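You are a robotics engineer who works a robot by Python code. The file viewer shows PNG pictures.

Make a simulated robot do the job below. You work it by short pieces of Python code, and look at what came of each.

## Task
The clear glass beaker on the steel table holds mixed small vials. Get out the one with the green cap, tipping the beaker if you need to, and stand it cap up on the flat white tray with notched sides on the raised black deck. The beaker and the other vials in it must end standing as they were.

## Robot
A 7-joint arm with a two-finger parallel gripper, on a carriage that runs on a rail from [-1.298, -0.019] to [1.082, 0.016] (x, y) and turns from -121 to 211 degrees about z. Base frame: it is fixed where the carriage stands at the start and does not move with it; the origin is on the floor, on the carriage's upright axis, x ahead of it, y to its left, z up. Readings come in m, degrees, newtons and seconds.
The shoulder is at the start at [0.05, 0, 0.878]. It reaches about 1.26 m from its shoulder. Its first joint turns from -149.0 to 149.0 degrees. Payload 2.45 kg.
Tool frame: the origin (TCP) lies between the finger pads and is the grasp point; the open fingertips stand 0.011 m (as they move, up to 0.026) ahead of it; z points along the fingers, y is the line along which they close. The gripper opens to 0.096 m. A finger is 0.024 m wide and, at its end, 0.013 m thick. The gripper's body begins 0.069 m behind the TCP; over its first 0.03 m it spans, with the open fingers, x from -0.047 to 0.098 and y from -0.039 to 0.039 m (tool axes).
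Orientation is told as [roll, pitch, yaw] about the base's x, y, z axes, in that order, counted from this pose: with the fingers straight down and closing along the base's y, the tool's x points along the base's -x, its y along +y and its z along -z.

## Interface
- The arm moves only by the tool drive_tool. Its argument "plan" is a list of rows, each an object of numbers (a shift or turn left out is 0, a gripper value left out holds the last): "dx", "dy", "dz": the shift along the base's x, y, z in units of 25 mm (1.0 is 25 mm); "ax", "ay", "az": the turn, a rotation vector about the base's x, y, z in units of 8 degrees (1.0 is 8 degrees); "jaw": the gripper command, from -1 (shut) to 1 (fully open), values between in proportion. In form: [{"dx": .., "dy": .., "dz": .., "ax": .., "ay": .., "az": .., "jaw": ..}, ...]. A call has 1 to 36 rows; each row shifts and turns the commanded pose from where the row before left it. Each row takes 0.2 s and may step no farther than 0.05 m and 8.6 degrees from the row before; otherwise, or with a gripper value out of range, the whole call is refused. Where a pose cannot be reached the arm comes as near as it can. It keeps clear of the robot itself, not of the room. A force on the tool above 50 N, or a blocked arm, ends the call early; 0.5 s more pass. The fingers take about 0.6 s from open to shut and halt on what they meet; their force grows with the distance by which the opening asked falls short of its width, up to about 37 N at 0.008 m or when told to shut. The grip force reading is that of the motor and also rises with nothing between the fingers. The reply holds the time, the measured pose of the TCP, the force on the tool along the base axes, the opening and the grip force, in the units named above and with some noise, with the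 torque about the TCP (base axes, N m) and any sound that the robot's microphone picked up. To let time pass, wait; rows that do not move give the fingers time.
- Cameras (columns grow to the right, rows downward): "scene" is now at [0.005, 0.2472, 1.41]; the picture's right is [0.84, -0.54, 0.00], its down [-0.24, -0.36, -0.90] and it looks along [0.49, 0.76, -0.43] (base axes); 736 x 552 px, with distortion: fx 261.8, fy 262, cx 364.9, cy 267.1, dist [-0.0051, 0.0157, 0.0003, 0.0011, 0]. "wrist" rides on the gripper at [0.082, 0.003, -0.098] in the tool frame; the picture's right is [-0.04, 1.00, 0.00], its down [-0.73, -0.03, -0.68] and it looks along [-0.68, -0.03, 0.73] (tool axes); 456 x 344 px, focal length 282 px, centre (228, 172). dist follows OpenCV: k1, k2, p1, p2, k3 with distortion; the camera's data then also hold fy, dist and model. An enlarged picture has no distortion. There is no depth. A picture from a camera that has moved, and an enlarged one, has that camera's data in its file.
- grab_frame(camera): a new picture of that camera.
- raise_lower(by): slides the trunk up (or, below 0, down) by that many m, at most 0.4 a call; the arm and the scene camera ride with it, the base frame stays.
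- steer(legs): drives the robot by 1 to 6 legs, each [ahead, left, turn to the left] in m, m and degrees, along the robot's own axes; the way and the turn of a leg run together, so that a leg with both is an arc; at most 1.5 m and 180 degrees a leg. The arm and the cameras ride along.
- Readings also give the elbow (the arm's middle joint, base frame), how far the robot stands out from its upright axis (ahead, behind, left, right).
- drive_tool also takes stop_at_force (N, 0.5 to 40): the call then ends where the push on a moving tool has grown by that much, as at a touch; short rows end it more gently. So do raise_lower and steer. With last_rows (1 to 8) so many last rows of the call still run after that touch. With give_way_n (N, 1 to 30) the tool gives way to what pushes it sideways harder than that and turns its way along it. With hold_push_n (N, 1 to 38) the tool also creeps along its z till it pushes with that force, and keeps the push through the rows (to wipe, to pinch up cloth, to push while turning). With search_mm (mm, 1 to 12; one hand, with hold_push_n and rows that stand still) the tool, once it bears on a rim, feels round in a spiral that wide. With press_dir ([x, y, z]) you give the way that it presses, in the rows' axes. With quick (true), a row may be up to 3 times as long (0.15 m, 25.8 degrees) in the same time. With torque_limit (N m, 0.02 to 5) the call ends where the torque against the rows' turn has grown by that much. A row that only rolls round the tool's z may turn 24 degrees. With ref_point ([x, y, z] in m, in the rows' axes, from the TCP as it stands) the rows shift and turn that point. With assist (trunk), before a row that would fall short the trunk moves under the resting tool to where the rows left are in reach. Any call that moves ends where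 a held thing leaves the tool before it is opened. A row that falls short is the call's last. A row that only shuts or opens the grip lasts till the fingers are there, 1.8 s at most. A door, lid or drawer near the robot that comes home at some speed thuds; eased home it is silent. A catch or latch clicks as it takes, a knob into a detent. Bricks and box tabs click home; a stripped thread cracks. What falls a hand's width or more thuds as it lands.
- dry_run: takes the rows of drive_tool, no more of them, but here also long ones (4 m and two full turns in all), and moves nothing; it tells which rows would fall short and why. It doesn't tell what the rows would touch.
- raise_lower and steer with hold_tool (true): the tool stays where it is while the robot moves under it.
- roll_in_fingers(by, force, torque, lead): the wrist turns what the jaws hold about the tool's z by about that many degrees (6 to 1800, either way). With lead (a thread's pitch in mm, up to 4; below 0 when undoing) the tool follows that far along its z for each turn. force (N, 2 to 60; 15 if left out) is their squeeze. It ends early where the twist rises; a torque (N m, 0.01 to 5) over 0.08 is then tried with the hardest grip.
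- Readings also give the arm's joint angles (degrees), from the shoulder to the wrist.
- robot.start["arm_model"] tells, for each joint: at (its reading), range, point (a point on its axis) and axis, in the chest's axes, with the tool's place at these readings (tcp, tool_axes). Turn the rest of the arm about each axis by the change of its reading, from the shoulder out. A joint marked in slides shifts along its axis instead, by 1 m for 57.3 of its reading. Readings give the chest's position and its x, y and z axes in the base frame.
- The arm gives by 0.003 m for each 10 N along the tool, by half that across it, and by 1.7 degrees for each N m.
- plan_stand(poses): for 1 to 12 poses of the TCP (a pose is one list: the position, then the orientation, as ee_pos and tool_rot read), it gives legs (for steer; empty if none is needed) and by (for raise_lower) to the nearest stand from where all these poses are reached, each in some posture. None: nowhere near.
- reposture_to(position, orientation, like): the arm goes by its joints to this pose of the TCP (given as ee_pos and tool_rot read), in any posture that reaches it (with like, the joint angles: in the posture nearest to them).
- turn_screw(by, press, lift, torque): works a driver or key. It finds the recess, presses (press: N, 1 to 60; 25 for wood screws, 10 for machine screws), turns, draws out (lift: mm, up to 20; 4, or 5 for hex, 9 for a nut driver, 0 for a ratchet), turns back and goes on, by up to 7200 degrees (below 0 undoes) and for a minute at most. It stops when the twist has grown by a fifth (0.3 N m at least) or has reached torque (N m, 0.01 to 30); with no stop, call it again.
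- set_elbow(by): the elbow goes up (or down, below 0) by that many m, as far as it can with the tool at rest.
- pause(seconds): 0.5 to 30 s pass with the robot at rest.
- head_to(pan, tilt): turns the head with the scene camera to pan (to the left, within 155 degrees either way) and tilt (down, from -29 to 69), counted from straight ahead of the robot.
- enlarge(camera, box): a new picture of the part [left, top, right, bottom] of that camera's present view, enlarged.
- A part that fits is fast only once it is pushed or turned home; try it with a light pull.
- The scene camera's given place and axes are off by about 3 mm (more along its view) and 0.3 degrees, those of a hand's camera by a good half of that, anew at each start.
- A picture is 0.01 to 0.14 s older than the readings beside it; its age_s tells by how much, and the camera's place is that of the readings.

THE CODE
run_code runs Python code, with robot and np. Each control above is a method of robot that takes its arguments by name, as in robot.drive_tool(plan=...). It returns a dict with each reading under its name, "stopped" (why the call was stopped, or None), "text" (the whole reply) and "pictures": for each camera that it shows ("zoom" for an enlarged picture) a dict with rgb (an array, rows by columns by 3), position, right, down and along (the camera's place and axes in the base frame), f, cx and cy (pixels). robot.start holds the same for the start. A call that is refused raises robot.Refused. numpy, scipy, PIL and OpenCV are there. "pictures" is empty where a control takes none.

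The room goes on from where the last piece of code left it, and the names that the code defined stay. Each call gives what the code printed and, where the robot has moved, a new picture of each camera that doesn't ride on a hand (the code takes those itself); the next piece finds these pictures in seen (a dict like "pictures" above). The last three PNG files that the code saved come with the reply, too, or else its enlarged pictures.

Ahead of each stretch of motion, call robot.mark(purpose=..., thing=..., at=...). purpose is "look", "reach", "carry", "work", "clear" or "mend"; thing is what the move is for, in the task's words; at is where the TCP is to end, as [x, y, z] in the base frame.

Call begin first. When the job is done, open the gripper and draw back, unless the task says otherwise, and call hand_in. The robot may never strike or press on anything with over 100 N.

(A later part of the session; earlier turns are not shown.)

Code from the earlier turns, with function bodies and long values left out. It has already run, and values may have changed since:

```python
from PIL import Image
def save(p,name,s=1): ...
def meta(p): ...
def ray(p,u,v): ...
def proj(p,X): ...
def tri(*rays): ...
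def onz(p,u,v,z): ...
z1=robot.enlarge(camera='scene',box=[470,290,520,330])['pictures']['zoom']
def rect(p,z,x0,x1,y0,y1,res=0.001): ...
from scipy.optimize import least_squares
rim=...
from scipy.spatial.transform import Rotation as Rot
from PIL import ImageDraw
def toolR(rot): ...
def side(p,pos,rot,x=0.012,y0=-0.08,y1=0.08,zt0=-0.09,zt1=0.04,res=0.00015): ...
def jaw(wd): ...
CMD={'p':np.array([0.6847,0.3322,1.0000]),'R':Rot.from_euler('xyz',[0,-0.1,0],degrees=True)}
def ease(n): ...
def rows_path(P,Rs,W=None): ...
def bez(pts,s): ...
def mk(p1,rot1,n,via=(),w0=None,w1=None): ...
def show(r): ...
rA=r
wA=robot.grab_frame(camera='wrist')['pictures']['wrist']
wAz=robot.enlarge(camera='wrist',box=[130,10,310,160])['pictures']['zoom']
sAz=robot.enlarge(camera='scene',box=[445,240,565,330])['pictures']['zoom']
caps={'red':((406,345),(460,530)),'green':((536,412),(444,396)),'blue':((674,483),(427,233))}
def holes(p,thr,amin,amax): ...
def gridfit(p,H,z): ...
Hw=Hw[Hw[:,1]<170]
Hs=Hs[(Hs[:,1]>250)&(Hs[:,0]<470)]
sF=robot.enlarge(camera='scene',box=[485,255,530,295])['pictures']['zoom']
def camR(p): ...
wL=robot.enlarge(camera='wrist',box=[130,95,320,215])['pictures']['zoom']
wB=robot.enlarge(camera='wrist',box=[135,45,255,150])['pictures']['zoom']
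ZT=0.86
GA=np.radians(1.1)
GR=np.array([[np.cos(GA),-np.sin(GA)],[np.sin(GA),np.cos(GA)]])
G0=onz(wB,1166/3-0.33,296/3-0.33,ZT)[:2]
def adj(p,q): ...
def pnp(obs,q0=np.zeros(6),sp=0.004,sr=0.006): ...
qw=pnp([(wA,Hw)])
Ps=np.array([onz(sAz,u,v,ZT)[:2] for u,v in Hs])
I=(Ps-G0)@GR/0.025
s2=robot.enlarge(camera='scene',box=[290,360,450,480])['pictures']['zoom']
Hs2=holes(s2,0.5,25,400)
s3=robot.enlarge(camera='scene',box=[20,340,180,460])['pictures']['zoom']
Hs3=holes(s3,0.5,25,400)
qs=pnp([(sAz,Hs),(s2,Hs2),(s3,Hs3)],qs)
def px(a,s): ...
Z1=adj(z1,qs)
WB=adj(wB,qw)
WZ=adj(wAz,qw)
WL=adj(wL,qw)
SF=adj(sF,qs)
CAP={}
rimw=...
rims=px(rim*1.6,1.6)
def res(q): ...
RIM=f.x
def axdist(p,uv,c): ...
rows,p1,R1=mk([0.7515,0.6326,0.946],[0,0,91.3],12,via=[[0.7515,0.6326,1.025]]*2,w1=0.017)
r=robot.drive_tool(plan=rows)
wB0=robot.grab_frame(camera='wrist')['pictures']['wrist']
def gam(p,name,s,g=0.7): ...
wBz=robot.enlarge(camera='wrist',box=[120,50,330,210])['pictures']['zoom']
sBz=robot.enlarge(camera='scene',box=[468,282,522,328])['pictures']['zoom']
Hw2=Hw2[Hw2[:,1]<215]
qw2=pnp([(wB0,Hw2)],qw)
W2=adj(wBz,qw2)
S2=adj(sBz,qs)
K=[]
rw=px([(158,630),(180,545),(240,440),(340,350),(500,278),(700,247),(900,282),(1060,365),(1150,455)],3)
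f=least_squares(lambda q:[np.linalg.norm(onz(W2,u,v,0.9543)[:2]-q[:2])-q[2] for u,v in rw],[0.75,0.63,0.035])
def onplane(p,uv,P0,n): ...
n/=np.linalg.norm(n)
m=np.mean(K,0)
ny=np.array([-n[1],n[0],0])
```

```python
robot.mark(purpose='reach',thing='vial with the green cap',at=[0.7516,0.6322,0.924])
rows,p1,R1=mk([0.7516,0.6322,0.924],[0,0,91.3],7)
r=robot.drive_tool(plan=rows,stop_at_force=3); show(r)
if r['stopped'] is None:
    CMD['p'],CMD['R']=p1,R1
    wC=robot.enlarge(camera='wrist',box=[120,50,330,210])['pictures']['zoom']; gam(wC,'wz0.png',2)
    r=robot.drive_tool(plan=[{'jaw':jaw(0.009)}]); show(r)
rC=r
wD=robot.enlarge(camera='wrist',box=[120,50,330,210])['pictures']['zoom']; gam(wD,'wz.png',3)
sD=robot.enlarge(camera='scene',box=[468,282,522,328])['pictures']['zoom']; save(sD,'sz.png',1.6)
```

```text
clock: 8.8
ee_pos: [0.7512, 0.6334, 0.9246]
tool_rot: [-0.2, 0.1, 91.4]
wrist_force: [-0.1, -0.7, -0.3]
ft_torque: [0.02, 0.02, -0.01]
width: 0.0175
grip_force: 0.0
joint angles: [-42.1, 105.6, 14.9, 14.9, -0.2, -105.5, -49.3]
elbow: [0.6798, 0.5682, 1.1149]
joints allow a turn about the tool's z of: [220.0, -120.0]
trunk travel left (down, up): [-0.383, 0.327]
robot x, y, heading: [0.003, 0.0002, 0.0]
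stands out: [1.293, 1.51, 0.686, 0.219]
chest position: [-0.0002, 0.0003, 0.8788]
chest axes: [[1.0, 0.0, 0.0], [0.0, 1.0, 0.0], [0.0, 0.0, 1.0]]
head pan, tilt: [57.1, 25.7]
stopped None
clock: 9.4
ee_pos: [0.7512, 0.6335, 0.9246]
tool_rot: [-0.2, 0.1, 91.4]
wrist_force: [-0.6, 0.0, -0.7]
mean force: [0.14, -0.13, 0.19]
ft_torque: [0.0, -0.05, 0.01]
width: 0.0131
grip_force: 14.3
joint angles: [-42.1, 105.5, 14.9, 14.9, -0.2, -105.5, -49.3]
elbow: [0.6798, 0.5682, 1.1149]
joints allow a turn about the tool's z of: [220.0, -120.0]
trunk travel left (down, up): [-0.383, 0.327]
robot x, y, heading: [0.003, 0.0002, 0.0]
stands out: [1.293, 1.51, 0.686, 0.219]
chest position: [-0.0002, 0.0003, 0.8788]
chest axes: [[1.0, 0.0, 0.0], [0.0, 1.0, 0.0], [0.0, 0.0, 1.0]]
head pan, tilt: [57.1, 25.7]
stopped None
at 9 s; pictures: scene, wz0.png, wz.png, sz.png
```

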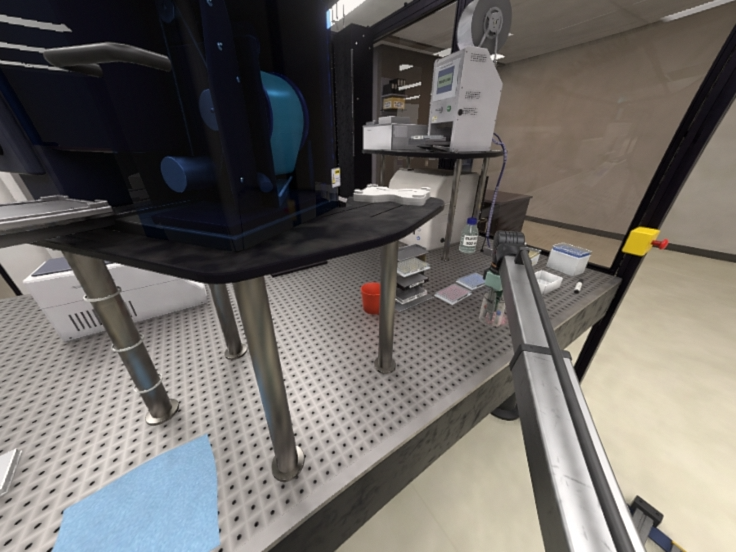

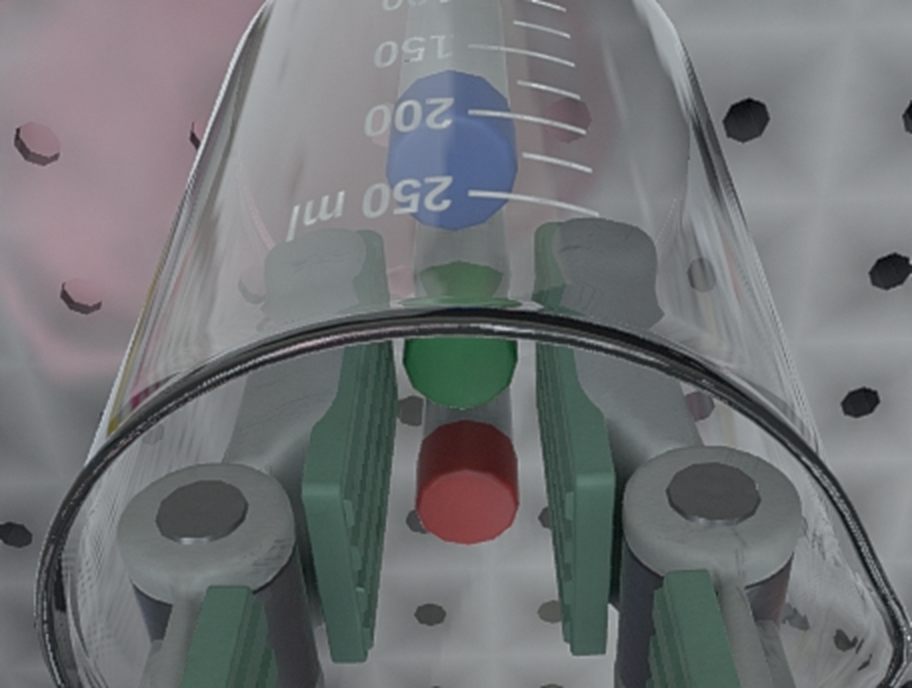

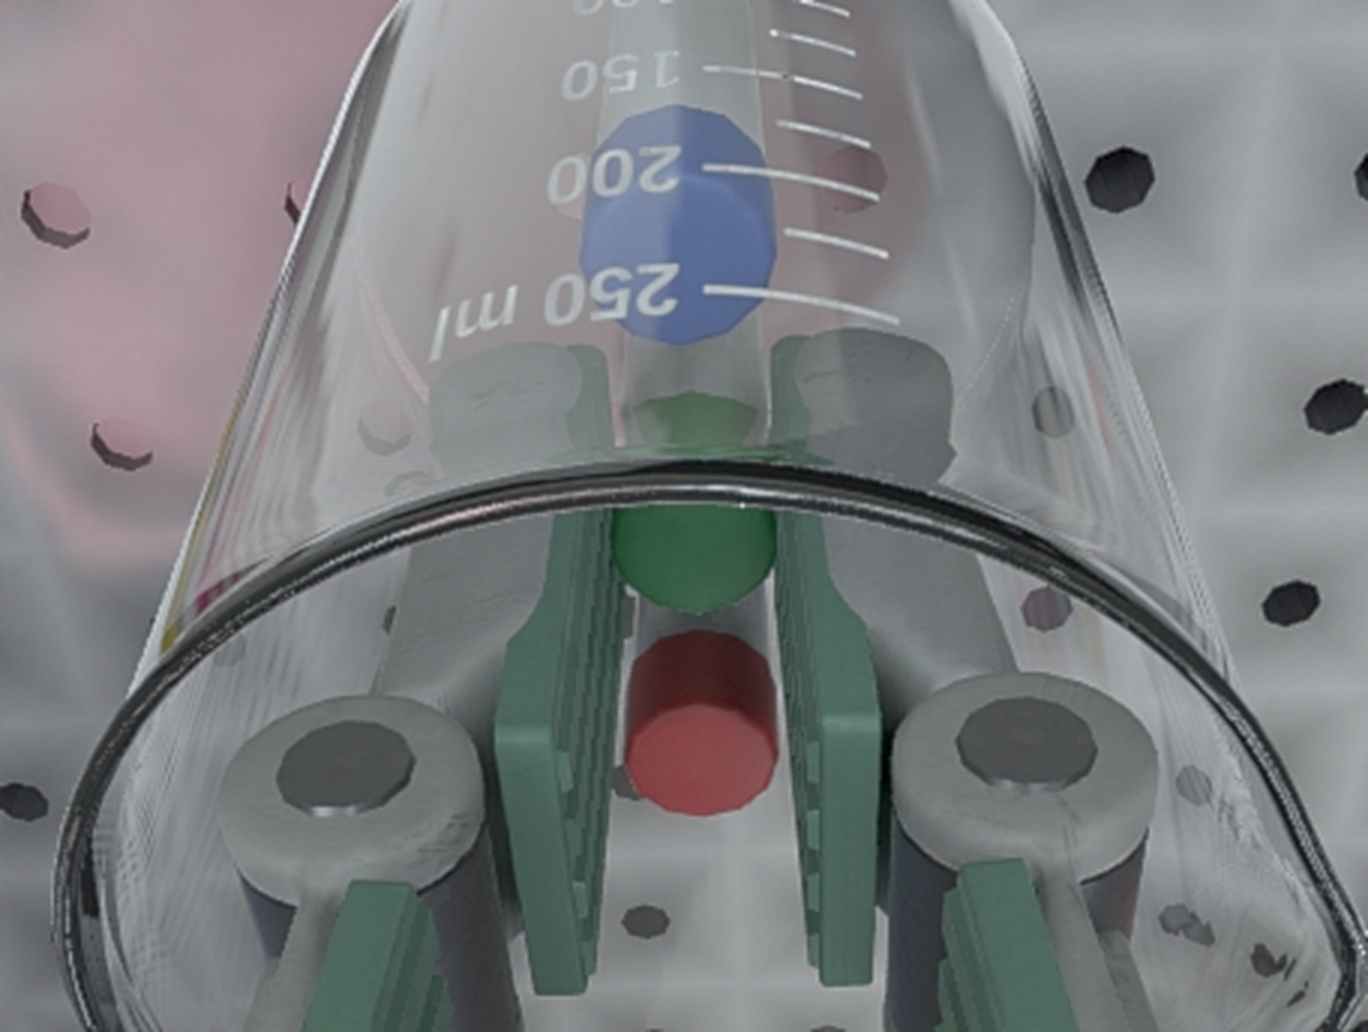

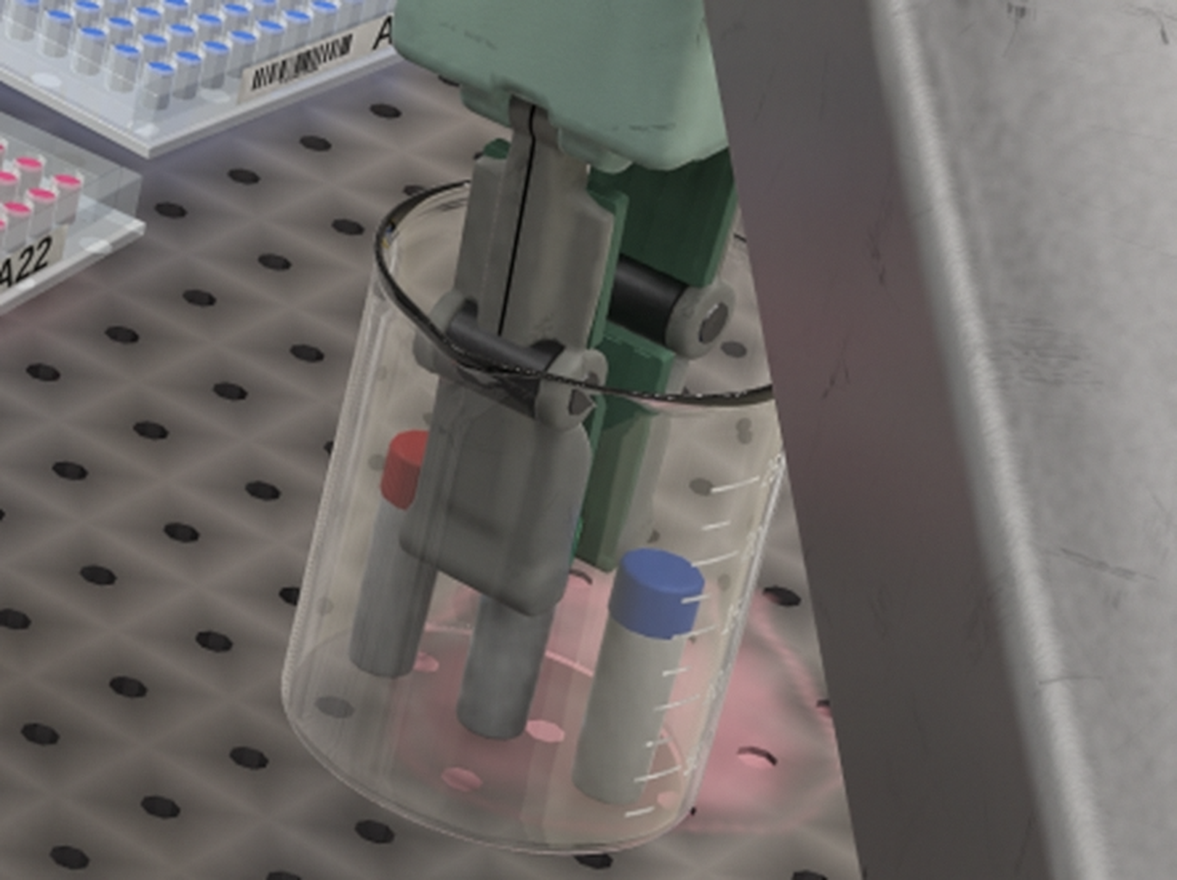

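```python
tz=robot.enlarge(camera='scene',box=[348,165,440,225])['pictures']['zoom']; save(tz,'tz.png',2); TZ=adj(tz,qs)
tw=robot.enlarge(camera='scene',box=[180,0,560,290])['pictures']['zoom']; gam(tw,'tw.png',1.6,0.55); TW=adj(tw,qs)
c=onz(TZ,350,260,1.30); print(c)
Image.fromarray(rect(TZ,1.30,c[0]-0.12,c[0]+0.12,c[1]-0.12,c[1]+0.12,0.00025)).save('r.png')
B=tri(ray(Z1,*px((480,650),1.6)),(CAP['green'],np.array([0,0,1.])));print('vial bottom',B)
```

```text
[0.4071 0.7584 1.3   ]
vial bottom (array([0.7535, 0.6319, 0.8646]), [np.float64(0.0004599229400583886), np.float64(0.00045992294005839786)])
at 9 s; pictures: tz.png, tw.png, r.png
```

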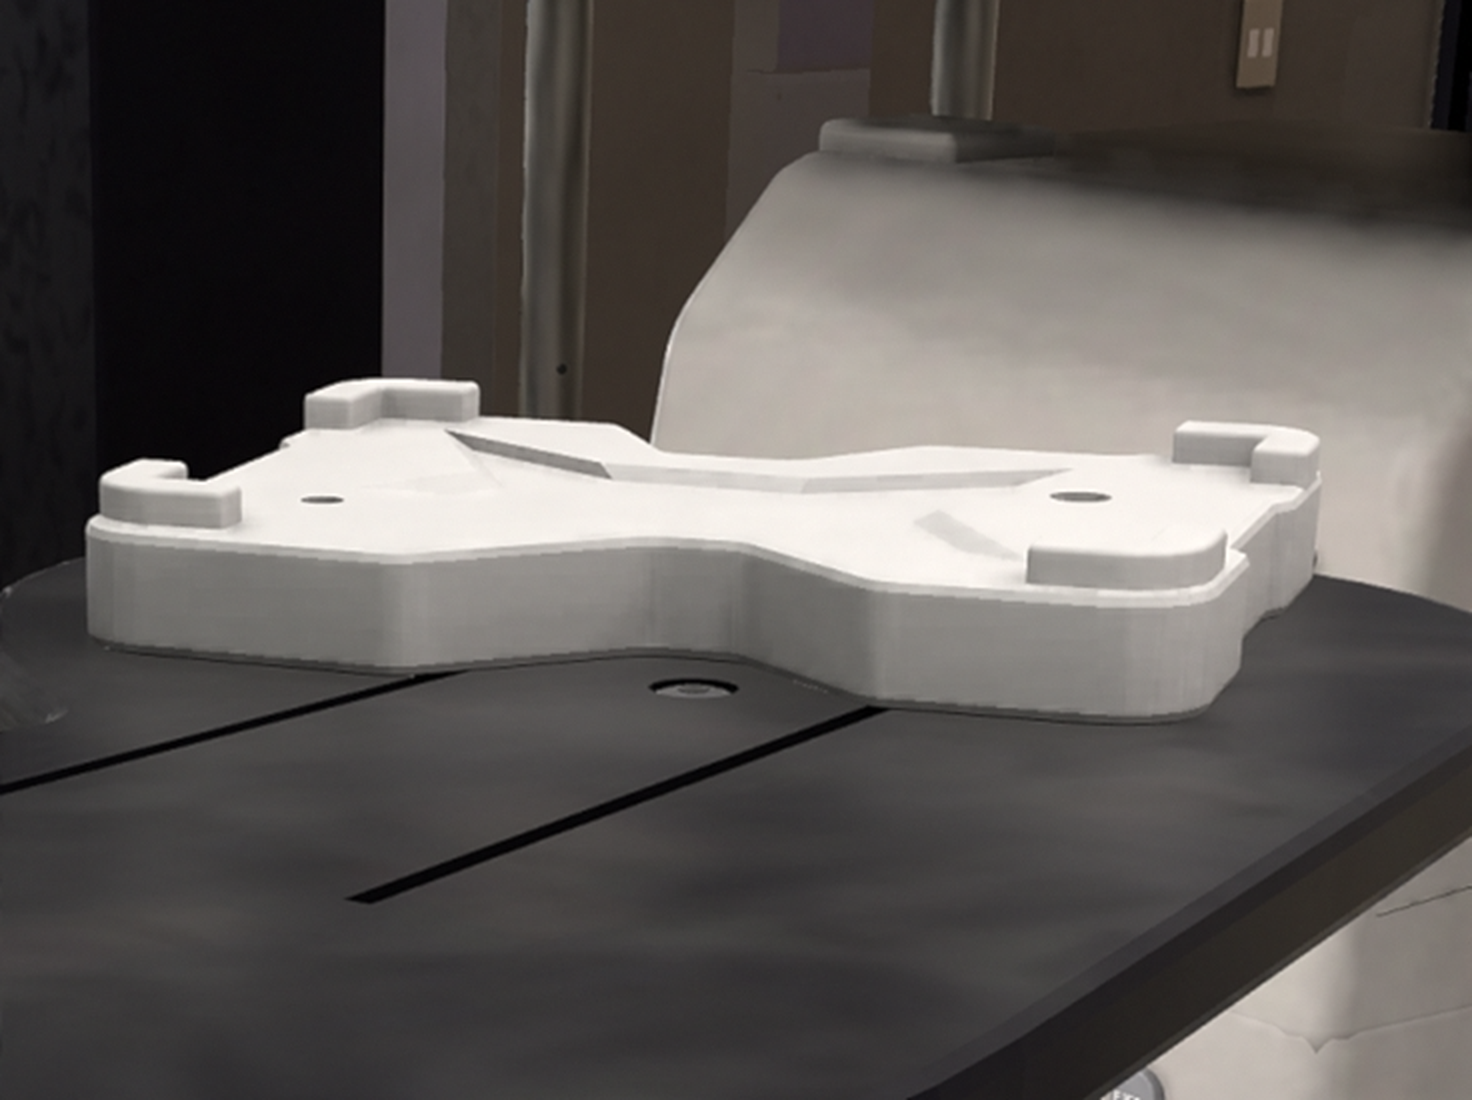

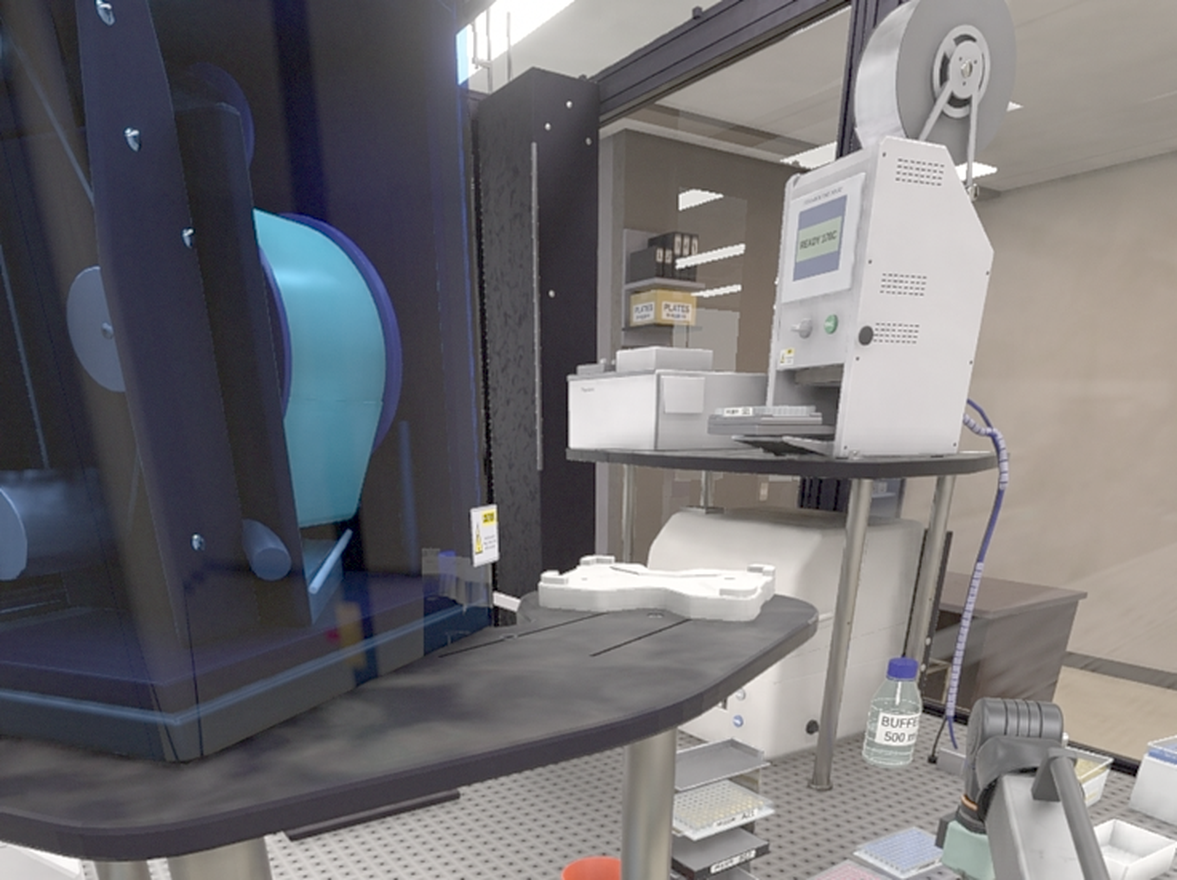

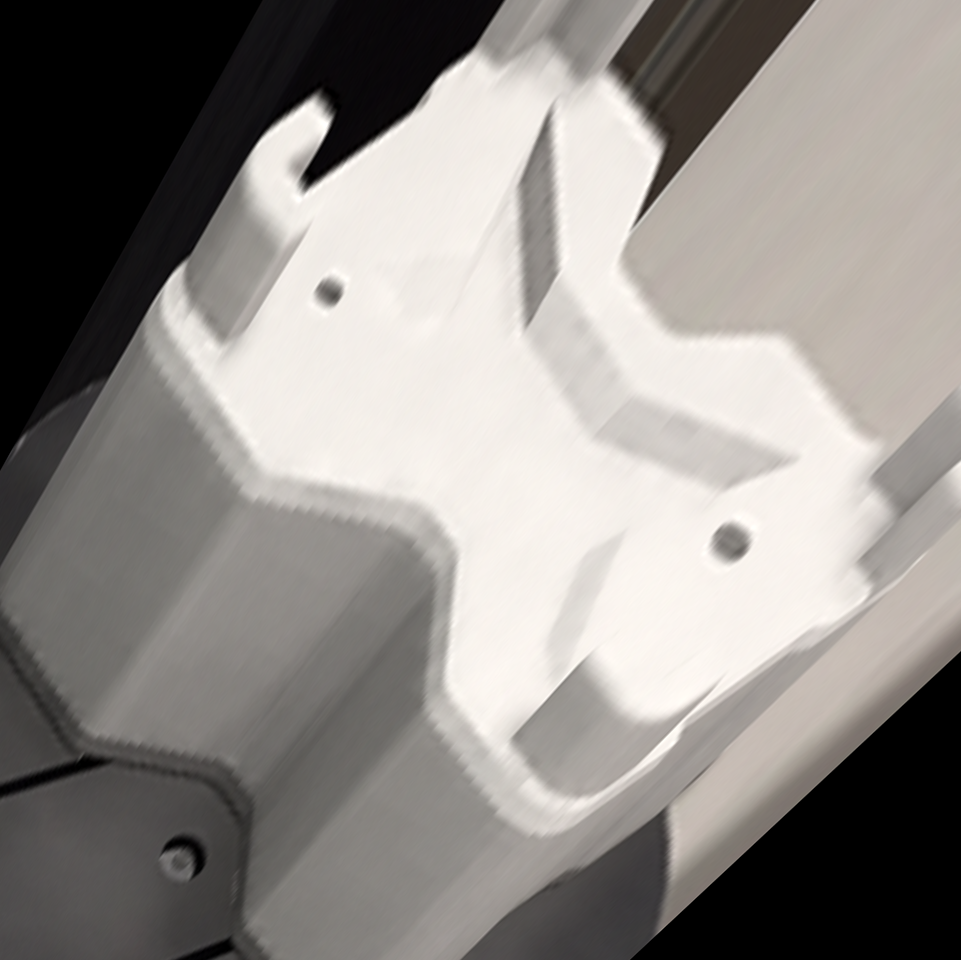

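```python
robot.mark(purpose='carry',thing='vial with the green cap',at=[0.7516,0.6322,1.395])
rows,p1,R1=mk([0.7516,0.6322,1.070],[0,0,91.3],14)
r=robot.drive_tool(plan=rows); show(r)
if r['stopped'] is None and r['width']>0.011:
    CMD['p'],CMD['R']=p1,R1
    sE=robot.enlarge(camera='scene',box=[455,245,555,330])['pictures']['zoom']; save(sE,'sz.png',1.6); rE=r
    r=robot.raise_lower(by=0.325); show(r); rF=r
    wF=robot.grab_frame(camera='wrist')['pictures']['wrist']; gam(wF,'w.png',2); print(meta(wF))
```

```text
clock: 12.6
ee_pos: [0.7507, 0.6319, 1.0695]
tool_rot: [-0.2, 0.1, 91.4]
wrist_force: [-0.9, -0.3, 0.0]
ft_torque: [0.0, 0.02, -0.04]
width: 0.0131
grip_force: 14.4
joint angles: [-42.0, 113.4, 16.3, 16.3, -0.2, -113.3, -49.4]
elbow: [0.6829, 0.5688, 1.2453]
joints allow a turn about the tool's z of: [220.0, -120.0]
trunk travel left (down, up): [-0.383, 0.327]
robot x, y, heading: [0.003, 0.0002, 0.0]
stands out: [1.293, 1.51, 0.684, 0.219]
chest position: [-0.0002, 0.0003, 0.8788]
chest axes: [[1.0, 0.0, 0.0], [0.0, 1.0, 0.0], [0.0, 0.0, 1.0]]
head pan, tilt: [57.1, 25.7]
stopped None
clock: 16.8
ee_pos: [0.7506, 0.6312, 1.3931]
tool_rot: [-0.2, 0.1, 91.4]
wrist_force: [-0.2, -0.2, 0.7]
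ft_torque: [0.01, -0.01, -0.03]
width: 0.0131
grip_force: 14.4
joint angles: [-42.0, 113.4, 16.3, 16.3, -0.2, -113.3, -49.4]
elbow: [0.6834, 0.5706, 1.5706]
trunk travel left (down, up): [-0.708, 0.002]
robot x, y, heading: [0.003, 0.0002, 0.0]
stands out: [1.293, 1.51, 0.684, 0.218]
chest position: [-0.0004, 0.0001, 1.2025]
chest axes: [[1.0, 0.0, 0.0], [0.0, 1.0, 0.0], [0.0, 0.0, 1.0]]
head pan, tilt: [57.1, 25.7]
stopped None
{'position': array([0.7494, 0.5519, 1.4919]), 'right': array([-0.9999,  0.0152, -0.0024]), 'down': array([0.0096, 0.7352, 0.6778]), 'along': array([ 0.0121,  0.6777, -0.7352]), 'f': 282.4, 'cx': 228.0, 'cy': 172.0, 'age_s': 0.027}
at 17 s; pictures: scene, sz.png, w.png
```

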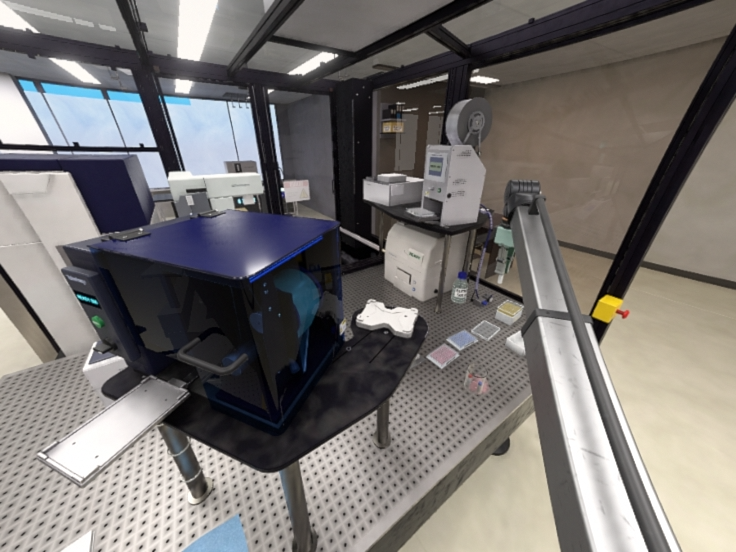

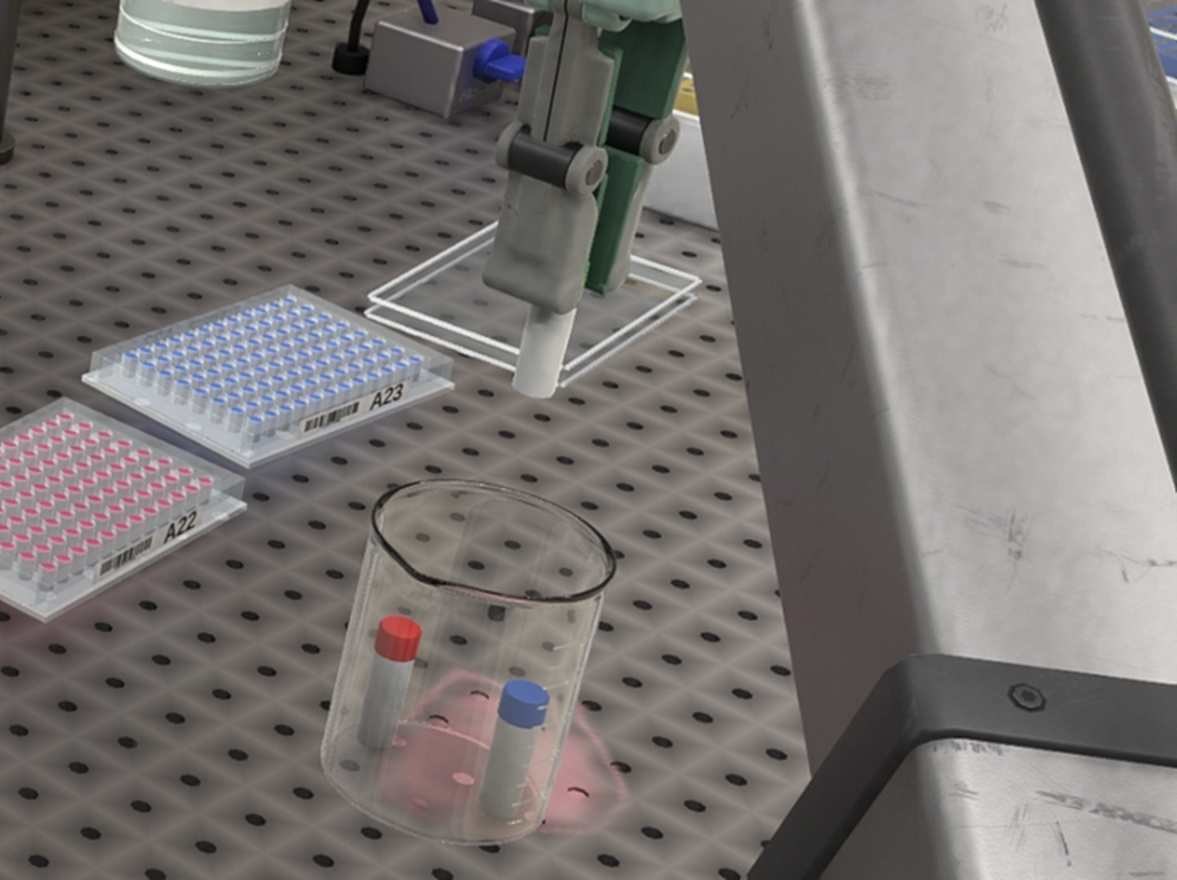

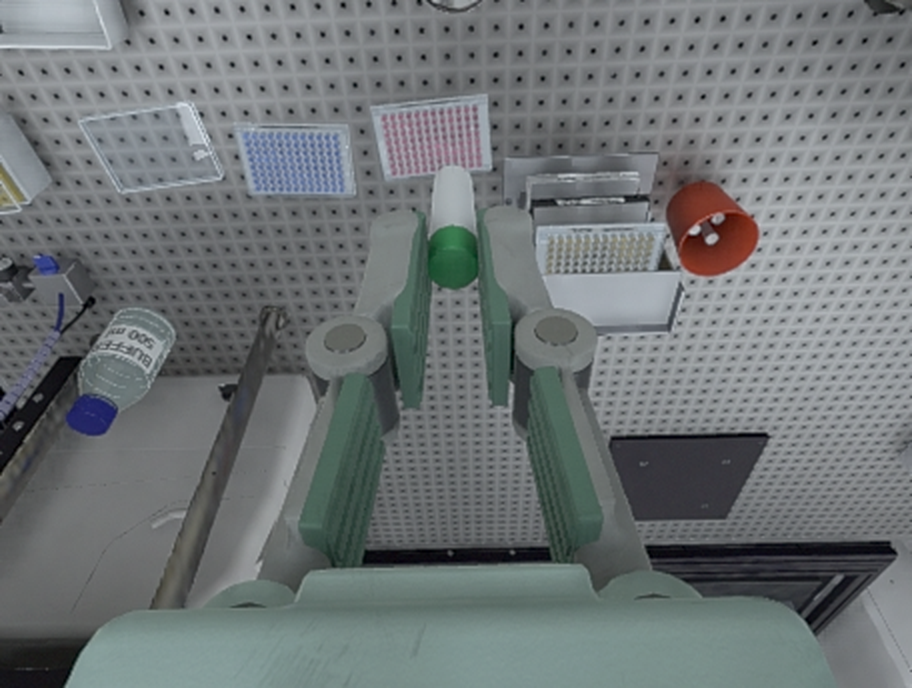

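```python
CMD['p']=CMD['p']+[0,0,0.3237]
SH=seen['scene']; print(meta(SH))
tz2=robot.enlarge(camera='scene',box=[348,290,428,346])['pictures']['zoom']; gam(tz2,'tz.png',2,1.6); TZ2=adj(tz2,qs)
tw2=robot.enlarge(camera='scene',box=[160,190,520,480])['pictures']['zoom']; gam(tw2,'tw.png',1.6,0.55); TW2=adj(tw2,qs)
```

```text
{'position': array([0.0049, 0.2471, 1.7343]), 'right': array([ 0.8398, -0.5429,  0.    ]), 'down': array([-0.2355, -0.3642, -0.901 ]), 'along': array([ 0.4892,  0.7567, -0.4337]), 'f': 261.8, 'cx': 364.9, 'cy': 267.1, 'fy': 262.0, 'dist': array([-0.0051,  0.0157,  0.0003,  0.0011,  0.    ]), 'model': 'radial', 'age_s': 0.053}
at 17 s; pictures: tz.png, tw.png
```

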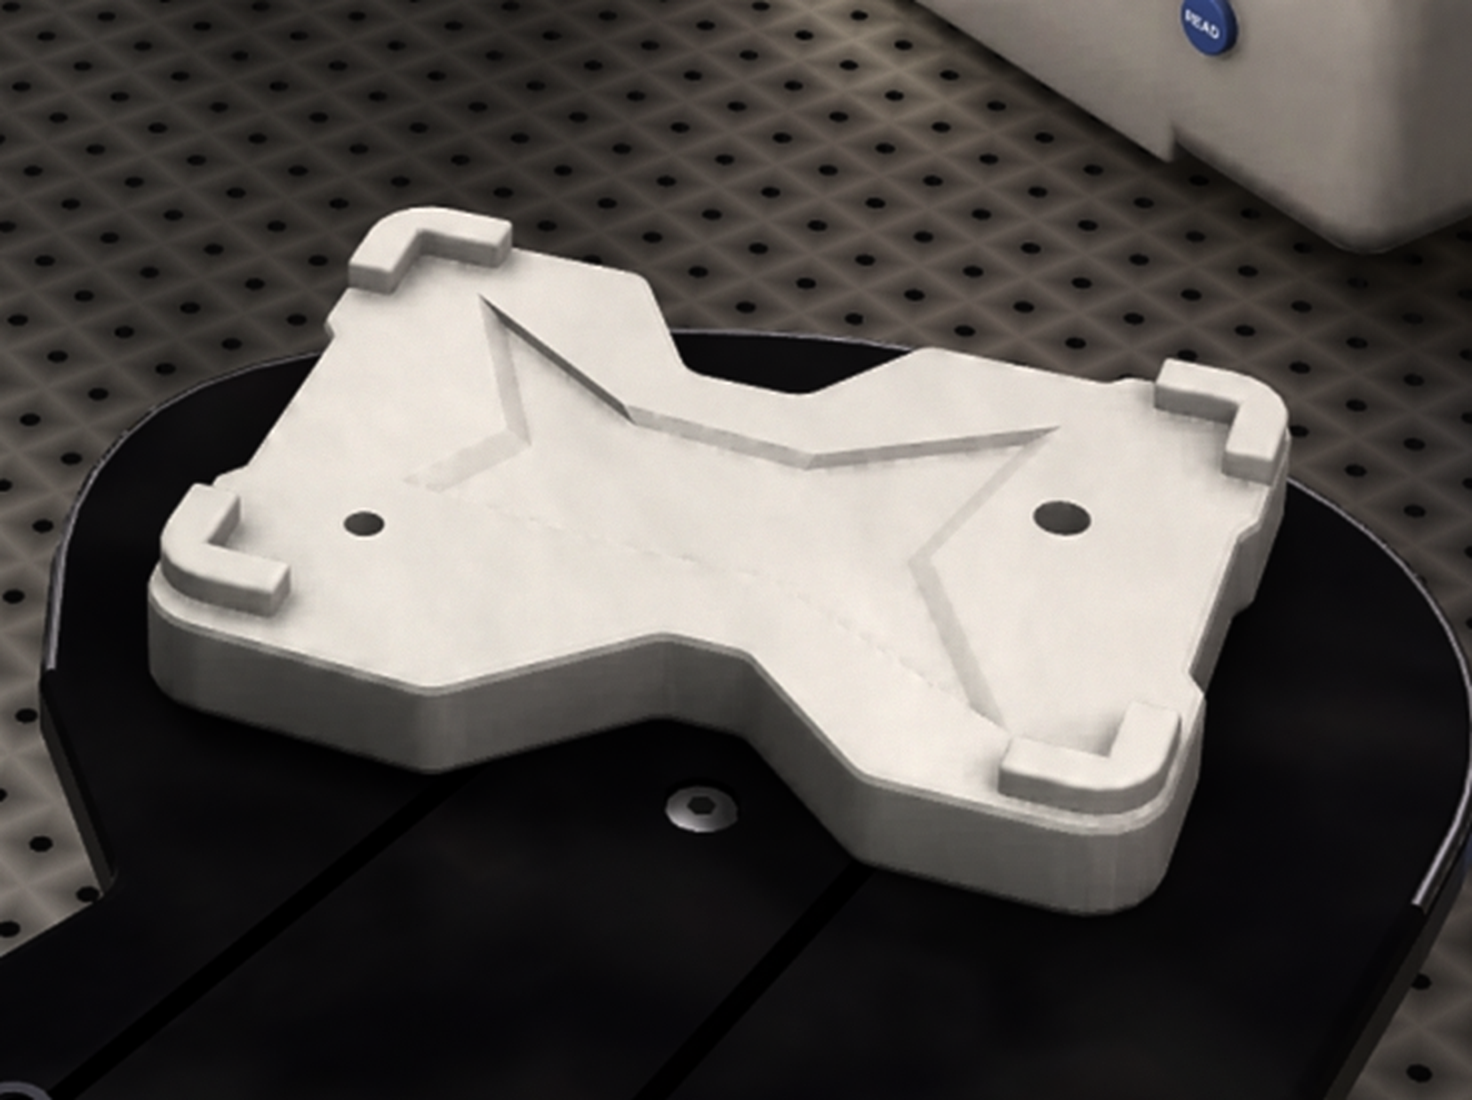

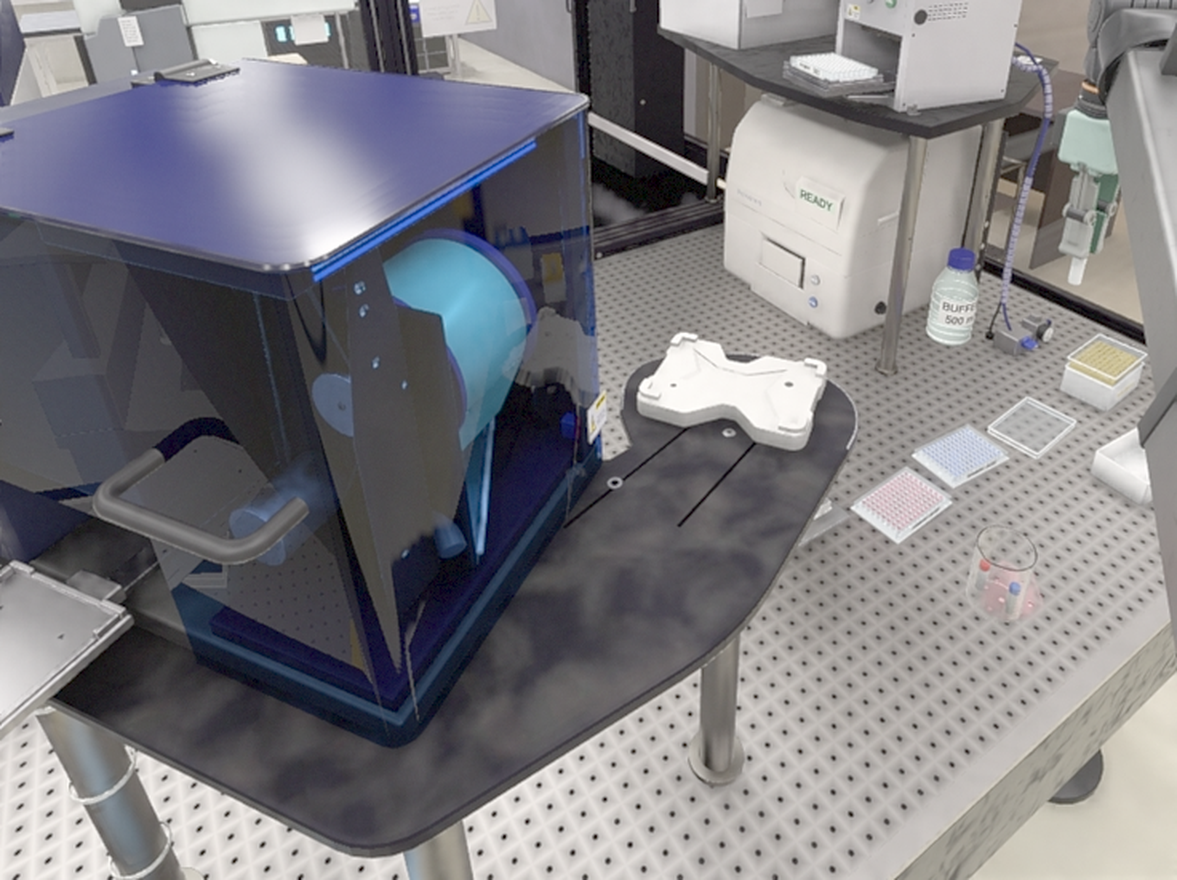

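```python
for nm,a,b in[('hole L',(322,499),(364,523)),('hole R',(1080,496),(1062,518)),('tip FL',(447,430),(480,294)),('tip FR',(1072,470),(1060,427)),('edge top1',(603,464),(624,404)),('edge bot1',(611,478),(634,423)),('edge top2',(806,479),(808,454)),('edge bot2',(802,493),(806,470)),('bot R',(916,523),(908,567)),('screw',(693,688),(702,808))]:
    X,e=tri(ray(TZ,*px(a,2)),ray(TZ2,*px(b,2))); print(nm,X,round(e[0],4))
for nm,a,b in[('machine front corner',(185,762),(398,747)),('caution top',(497,505),(606,391))]:
    X,e=tri(ray(TW,*px(a,1.6)),ray(TW2,*px(b,1.6))); print(nm,X,round(e[0],4))
    if nm[0]=='m': MC=X
print('machine top',tri(ray(TW2,*px((283,268),1.6)),(MC,np.array([0,0,1.]))))
print('back corner',onz(TW2,*px((602,465),1.6),MC[2]))
c=onz(TZ2,*px((720,510),2),1.30); print(c)
im=Image.fromarray((255*(rect(TZ2,1.30,0.31,0.51,0.66,0.86,0.0002)/255.)**2).astype(np.uint8)); d=ImageDraw.Draw(im)
for i in range(0,21,2):
    d.line([(i*50,0),(i*50,1000)],fill=(255,200,0)); d.text((i*50+2,2),'%.2f'%(0.31+i*.01),fill=(255,0,0))
    d.line([(0,i*50),(1000,i*50)],fill=(255,200,0)); d.text((2,i*50+2),'%.2f'%(0.86-i*.01),fill=(255,0,0))
im.save('r.png')
```

```text
hole L [0.3168 0.725  1.3161] 0.0001
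hole R [0.4028 0.6713 1.3161] 0.0001
tip FL [0.3648 0.7653 1.3159] 0.0
tip FR [0.4177 0.6892 1.3157] 0.0002
edge top1 [0.3665 0.7292 1.3157] 0.0
edge bot1 [0.3659 0.7262 1.3143] 0.0002
edge top2 [0.382  0.7039 1.3157] 0.0002
edge bot2 [0.3806 0.7027 1.3142] 0.0
bot R [0.3784 0.6761 1.3142] 0.0
screw [0.3322 0.663  1.3002] 0.0002
machine front corner [0.0269 0.5491 1.3024] 0.0018
caution top [0.2288 0.6831 1.3716] 0.0003
machine top (array([0.0255, 0.5492, 1.5943]), [np.float64(0.0013778317915272627), np.float64(0.0013778317915272638)])
back corner [0.2226 0.6839 1.3024]
[0.376 0.717 1.3  ]
at 17 s; pictures: r.png
```

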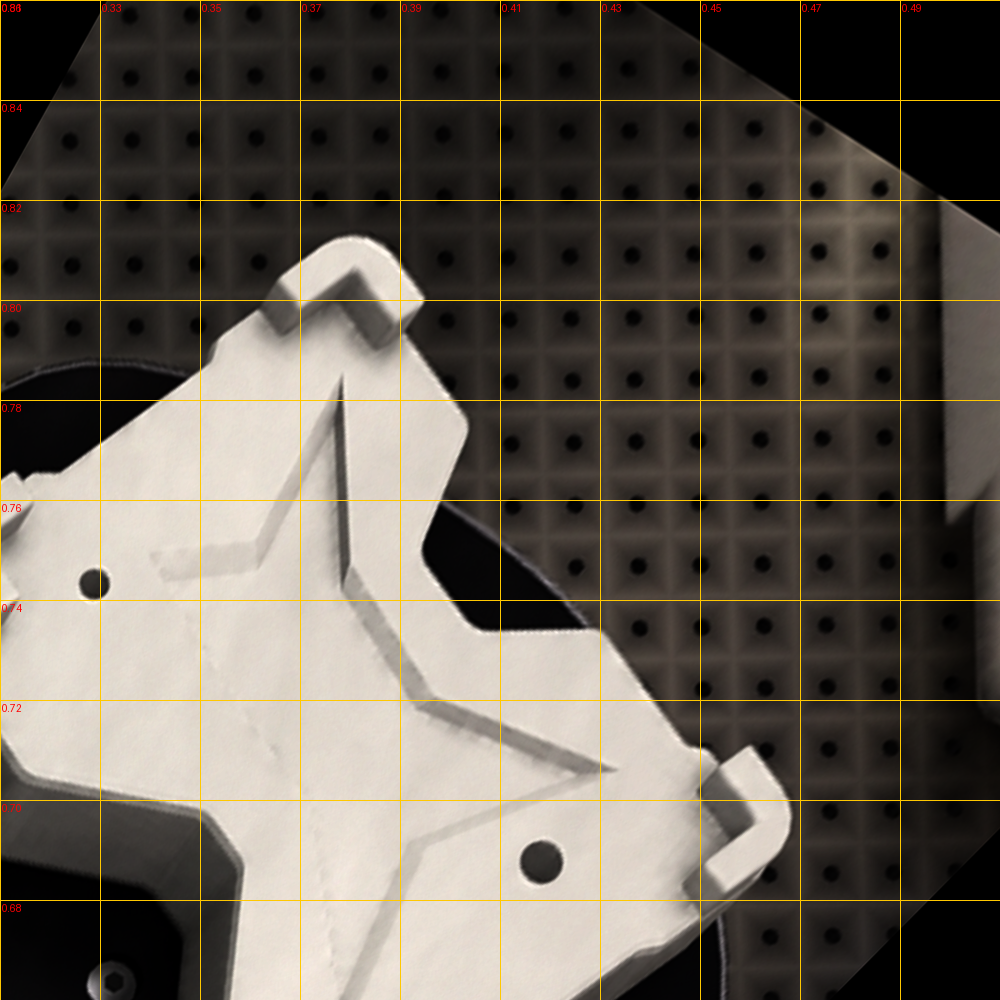

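```python
robot.mark(purpose='carry',thing='vial with the green cap',at=[0.492,0.628,1.394])
r=robot.steer(legs=[[-0.26,-0.0038,0]]); show(r); rG=r
wG=robot.grab_frame(camera='wrist')['pictures']['wrist']; gam(wG,'w.png',2,1.0); print(meta(wG))
tz3=robot.enlarge(camera='scene',box=[400,170,580,330])['pictures']['zoom']; gam(tz3,'tz.png',1.6,0.9); print(meta(tz3))
```

```text
clock: 18.9
ee_pos: [0.4944, 0.6254, 1.3938]
tool_rot: [-0.2, 0.1, 91.0]
wrist_force: [-0.2, 0.1, 0.4]
ft_torque: [0.0, 0.03, 0.0]
width: 0.0131
grip_force: 14.1
joint angles: [-42.1, 113.4, 16.3, 16.3, -0.2, -113.3, -49.4]
elbow: [0.4265, 0.5642, 1.5715]
trunk travel left (down, up): [-0.707, 0.003]
robot x, y, heading: [-0.2584, -0.0037, -0.2]
stands out: [1.553, 1.251, 0.685, 0.218]
chest position: [-0.2595, -0.0033, 1.2025]
chest axes: [[1.0, -0.004, 0.0001], [0.004, 1.0, -0.0001], [-0.0001, 0.0001, 1.0]]
head pan, tilt: [57.1, 25.7]
stopped None
{'position': array([0.4927, 0.546 , 1.4924]), 'right': array([-0.9998,  0.0199, -0.0024]), 'down': array([0.013 , 0.7346, 0.6783]), 'along': array([ 0.0152,  0.6781, -0.7348]), 'f': 282.4, 'cx': 228.0, 'cy': 172.0, 'age_s': 0.029}
{'position': array([-0.2537,  0.2436,  1.7342]), 'right': array([ 0.8377, -0.5462,  0.0001]), 'down': array([-0.2369, -0.3635, -0.901 ]), 'along': array([ 0.4922,  0.7547, -0.4338]), 'f': 900.9, 'cx': -60.2, 'cy': 334.1, 'age_s': 0.022}
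at 19 s; pictures: scene, w.png, tz.png
```

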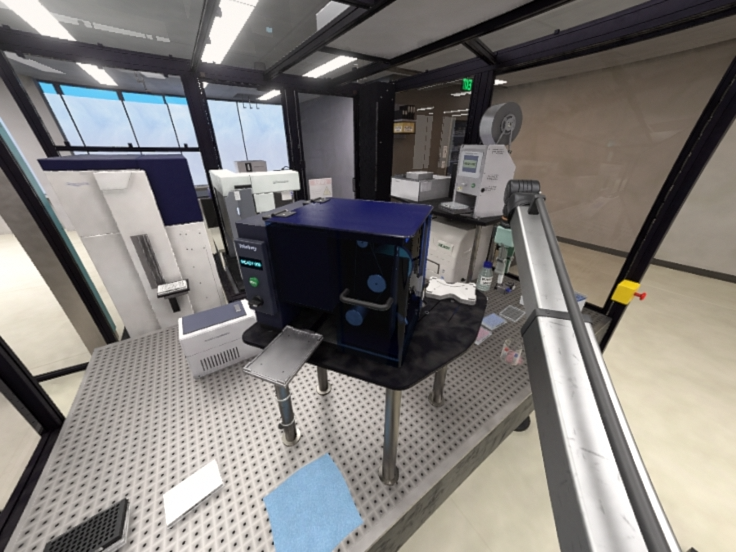

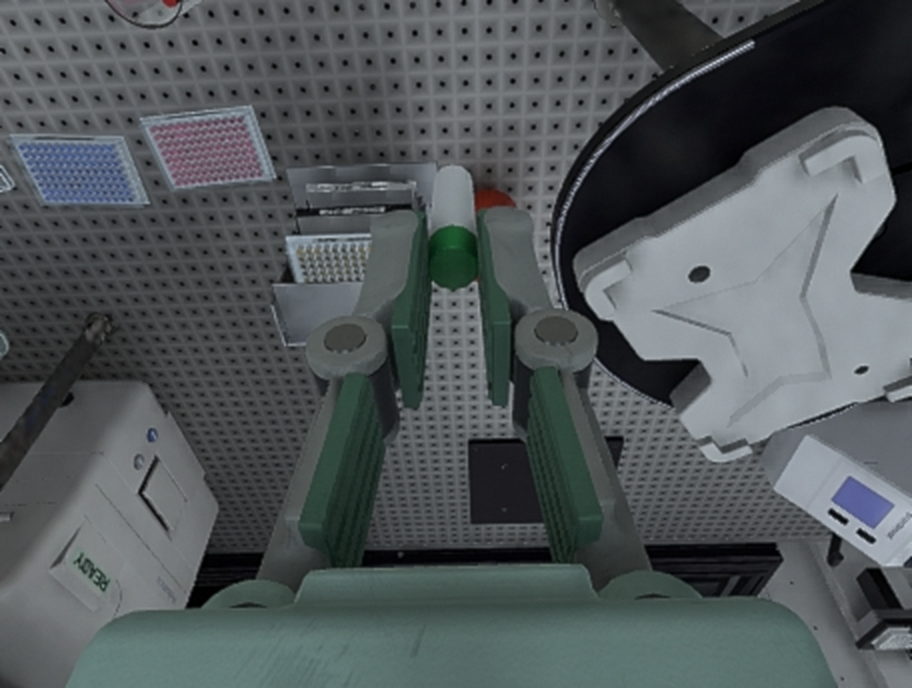

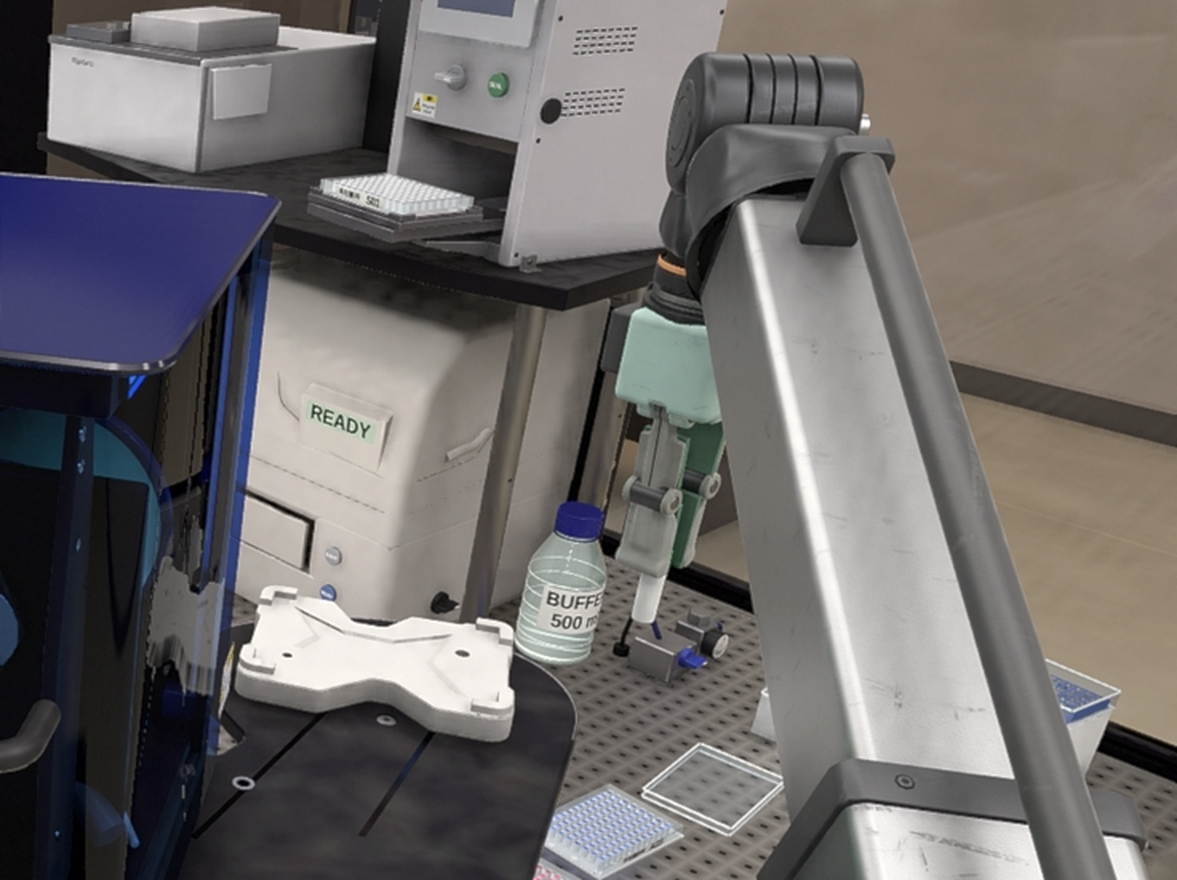

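```python
qwm=(qw+qw2)/2
WG=adj(wG,qwm); T3=adj(tz3,qs)
print('holeR',onz(WG,*px((699,274),2),1.3161),onz(T3,*px((462,653),1.6),1.3161),tri(ray(WG,*px((699,274),2)),ray(T3,*px((462,653),1.6))))
print('holeL',onz(WG,*px((861,370),2),1.3161),onz(T3,*px((287,655),1.6),1.3161))
wt=robot.enlarge(camera='wrist',box=[300,80,456,220])['pictures']['zoom']
im=Image.fromarray(np.clip((rect(adj(wt,qwm),1.3145,0.315,0.415,0.65,0.75,0.000125).astype(float)-80)*2.5,0,255).astype(np.uint8)); d=ImageDraw.Draw(im)
for i in range(0,11):
    d.line([(i*80,0),(i*80,800)],fill=(255,200,0)); d.text((i*80+2,2),'%.3f'%(0.315+i*.01),fill=(255,0,0))
    d.line([(0,i*80),(800,i*80)],fill=(255,200,0)); d.text((2,i*80+2),'%.2f'%(0.75-i*.01),fill=(255,0,0))
im.save('r.png')
vz=robot.enlarge(camera='scene',box=[483,255,523,295])['pictures']['zoom']; gam(vz,'vz.png',1.5,1.2)
vw=robot.enlarge(camera='wrist',box=[185,75,270,155])['pictures']['zoom']; gam(vw,'vw.png',2.5,0.8)
print('machine back top',tri(ray(T3,*px((281,200),1.6)),ray(TW2,*px((588,98),1.6))))
```

```text
holeR [0.4035 0.6737 1.3161] [0.4033 0.6734 1.3161] (array([0.4035, 0.6736, 1.316 ]), [np.float64(9.292567752971394e-05), np.float64(9.292567752990708e-05)])
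holeL [0.3175 0.7273 1.3161] [0.3171 0.7265 1.3161]
machine back top (array([0.2254, 0.6848, 1.5967]), [np.float64(0.0008240501159334877), np.float64(0.0008240501159335402)])
at 19 s; pictures: r.png, vz.png, vw.png
```

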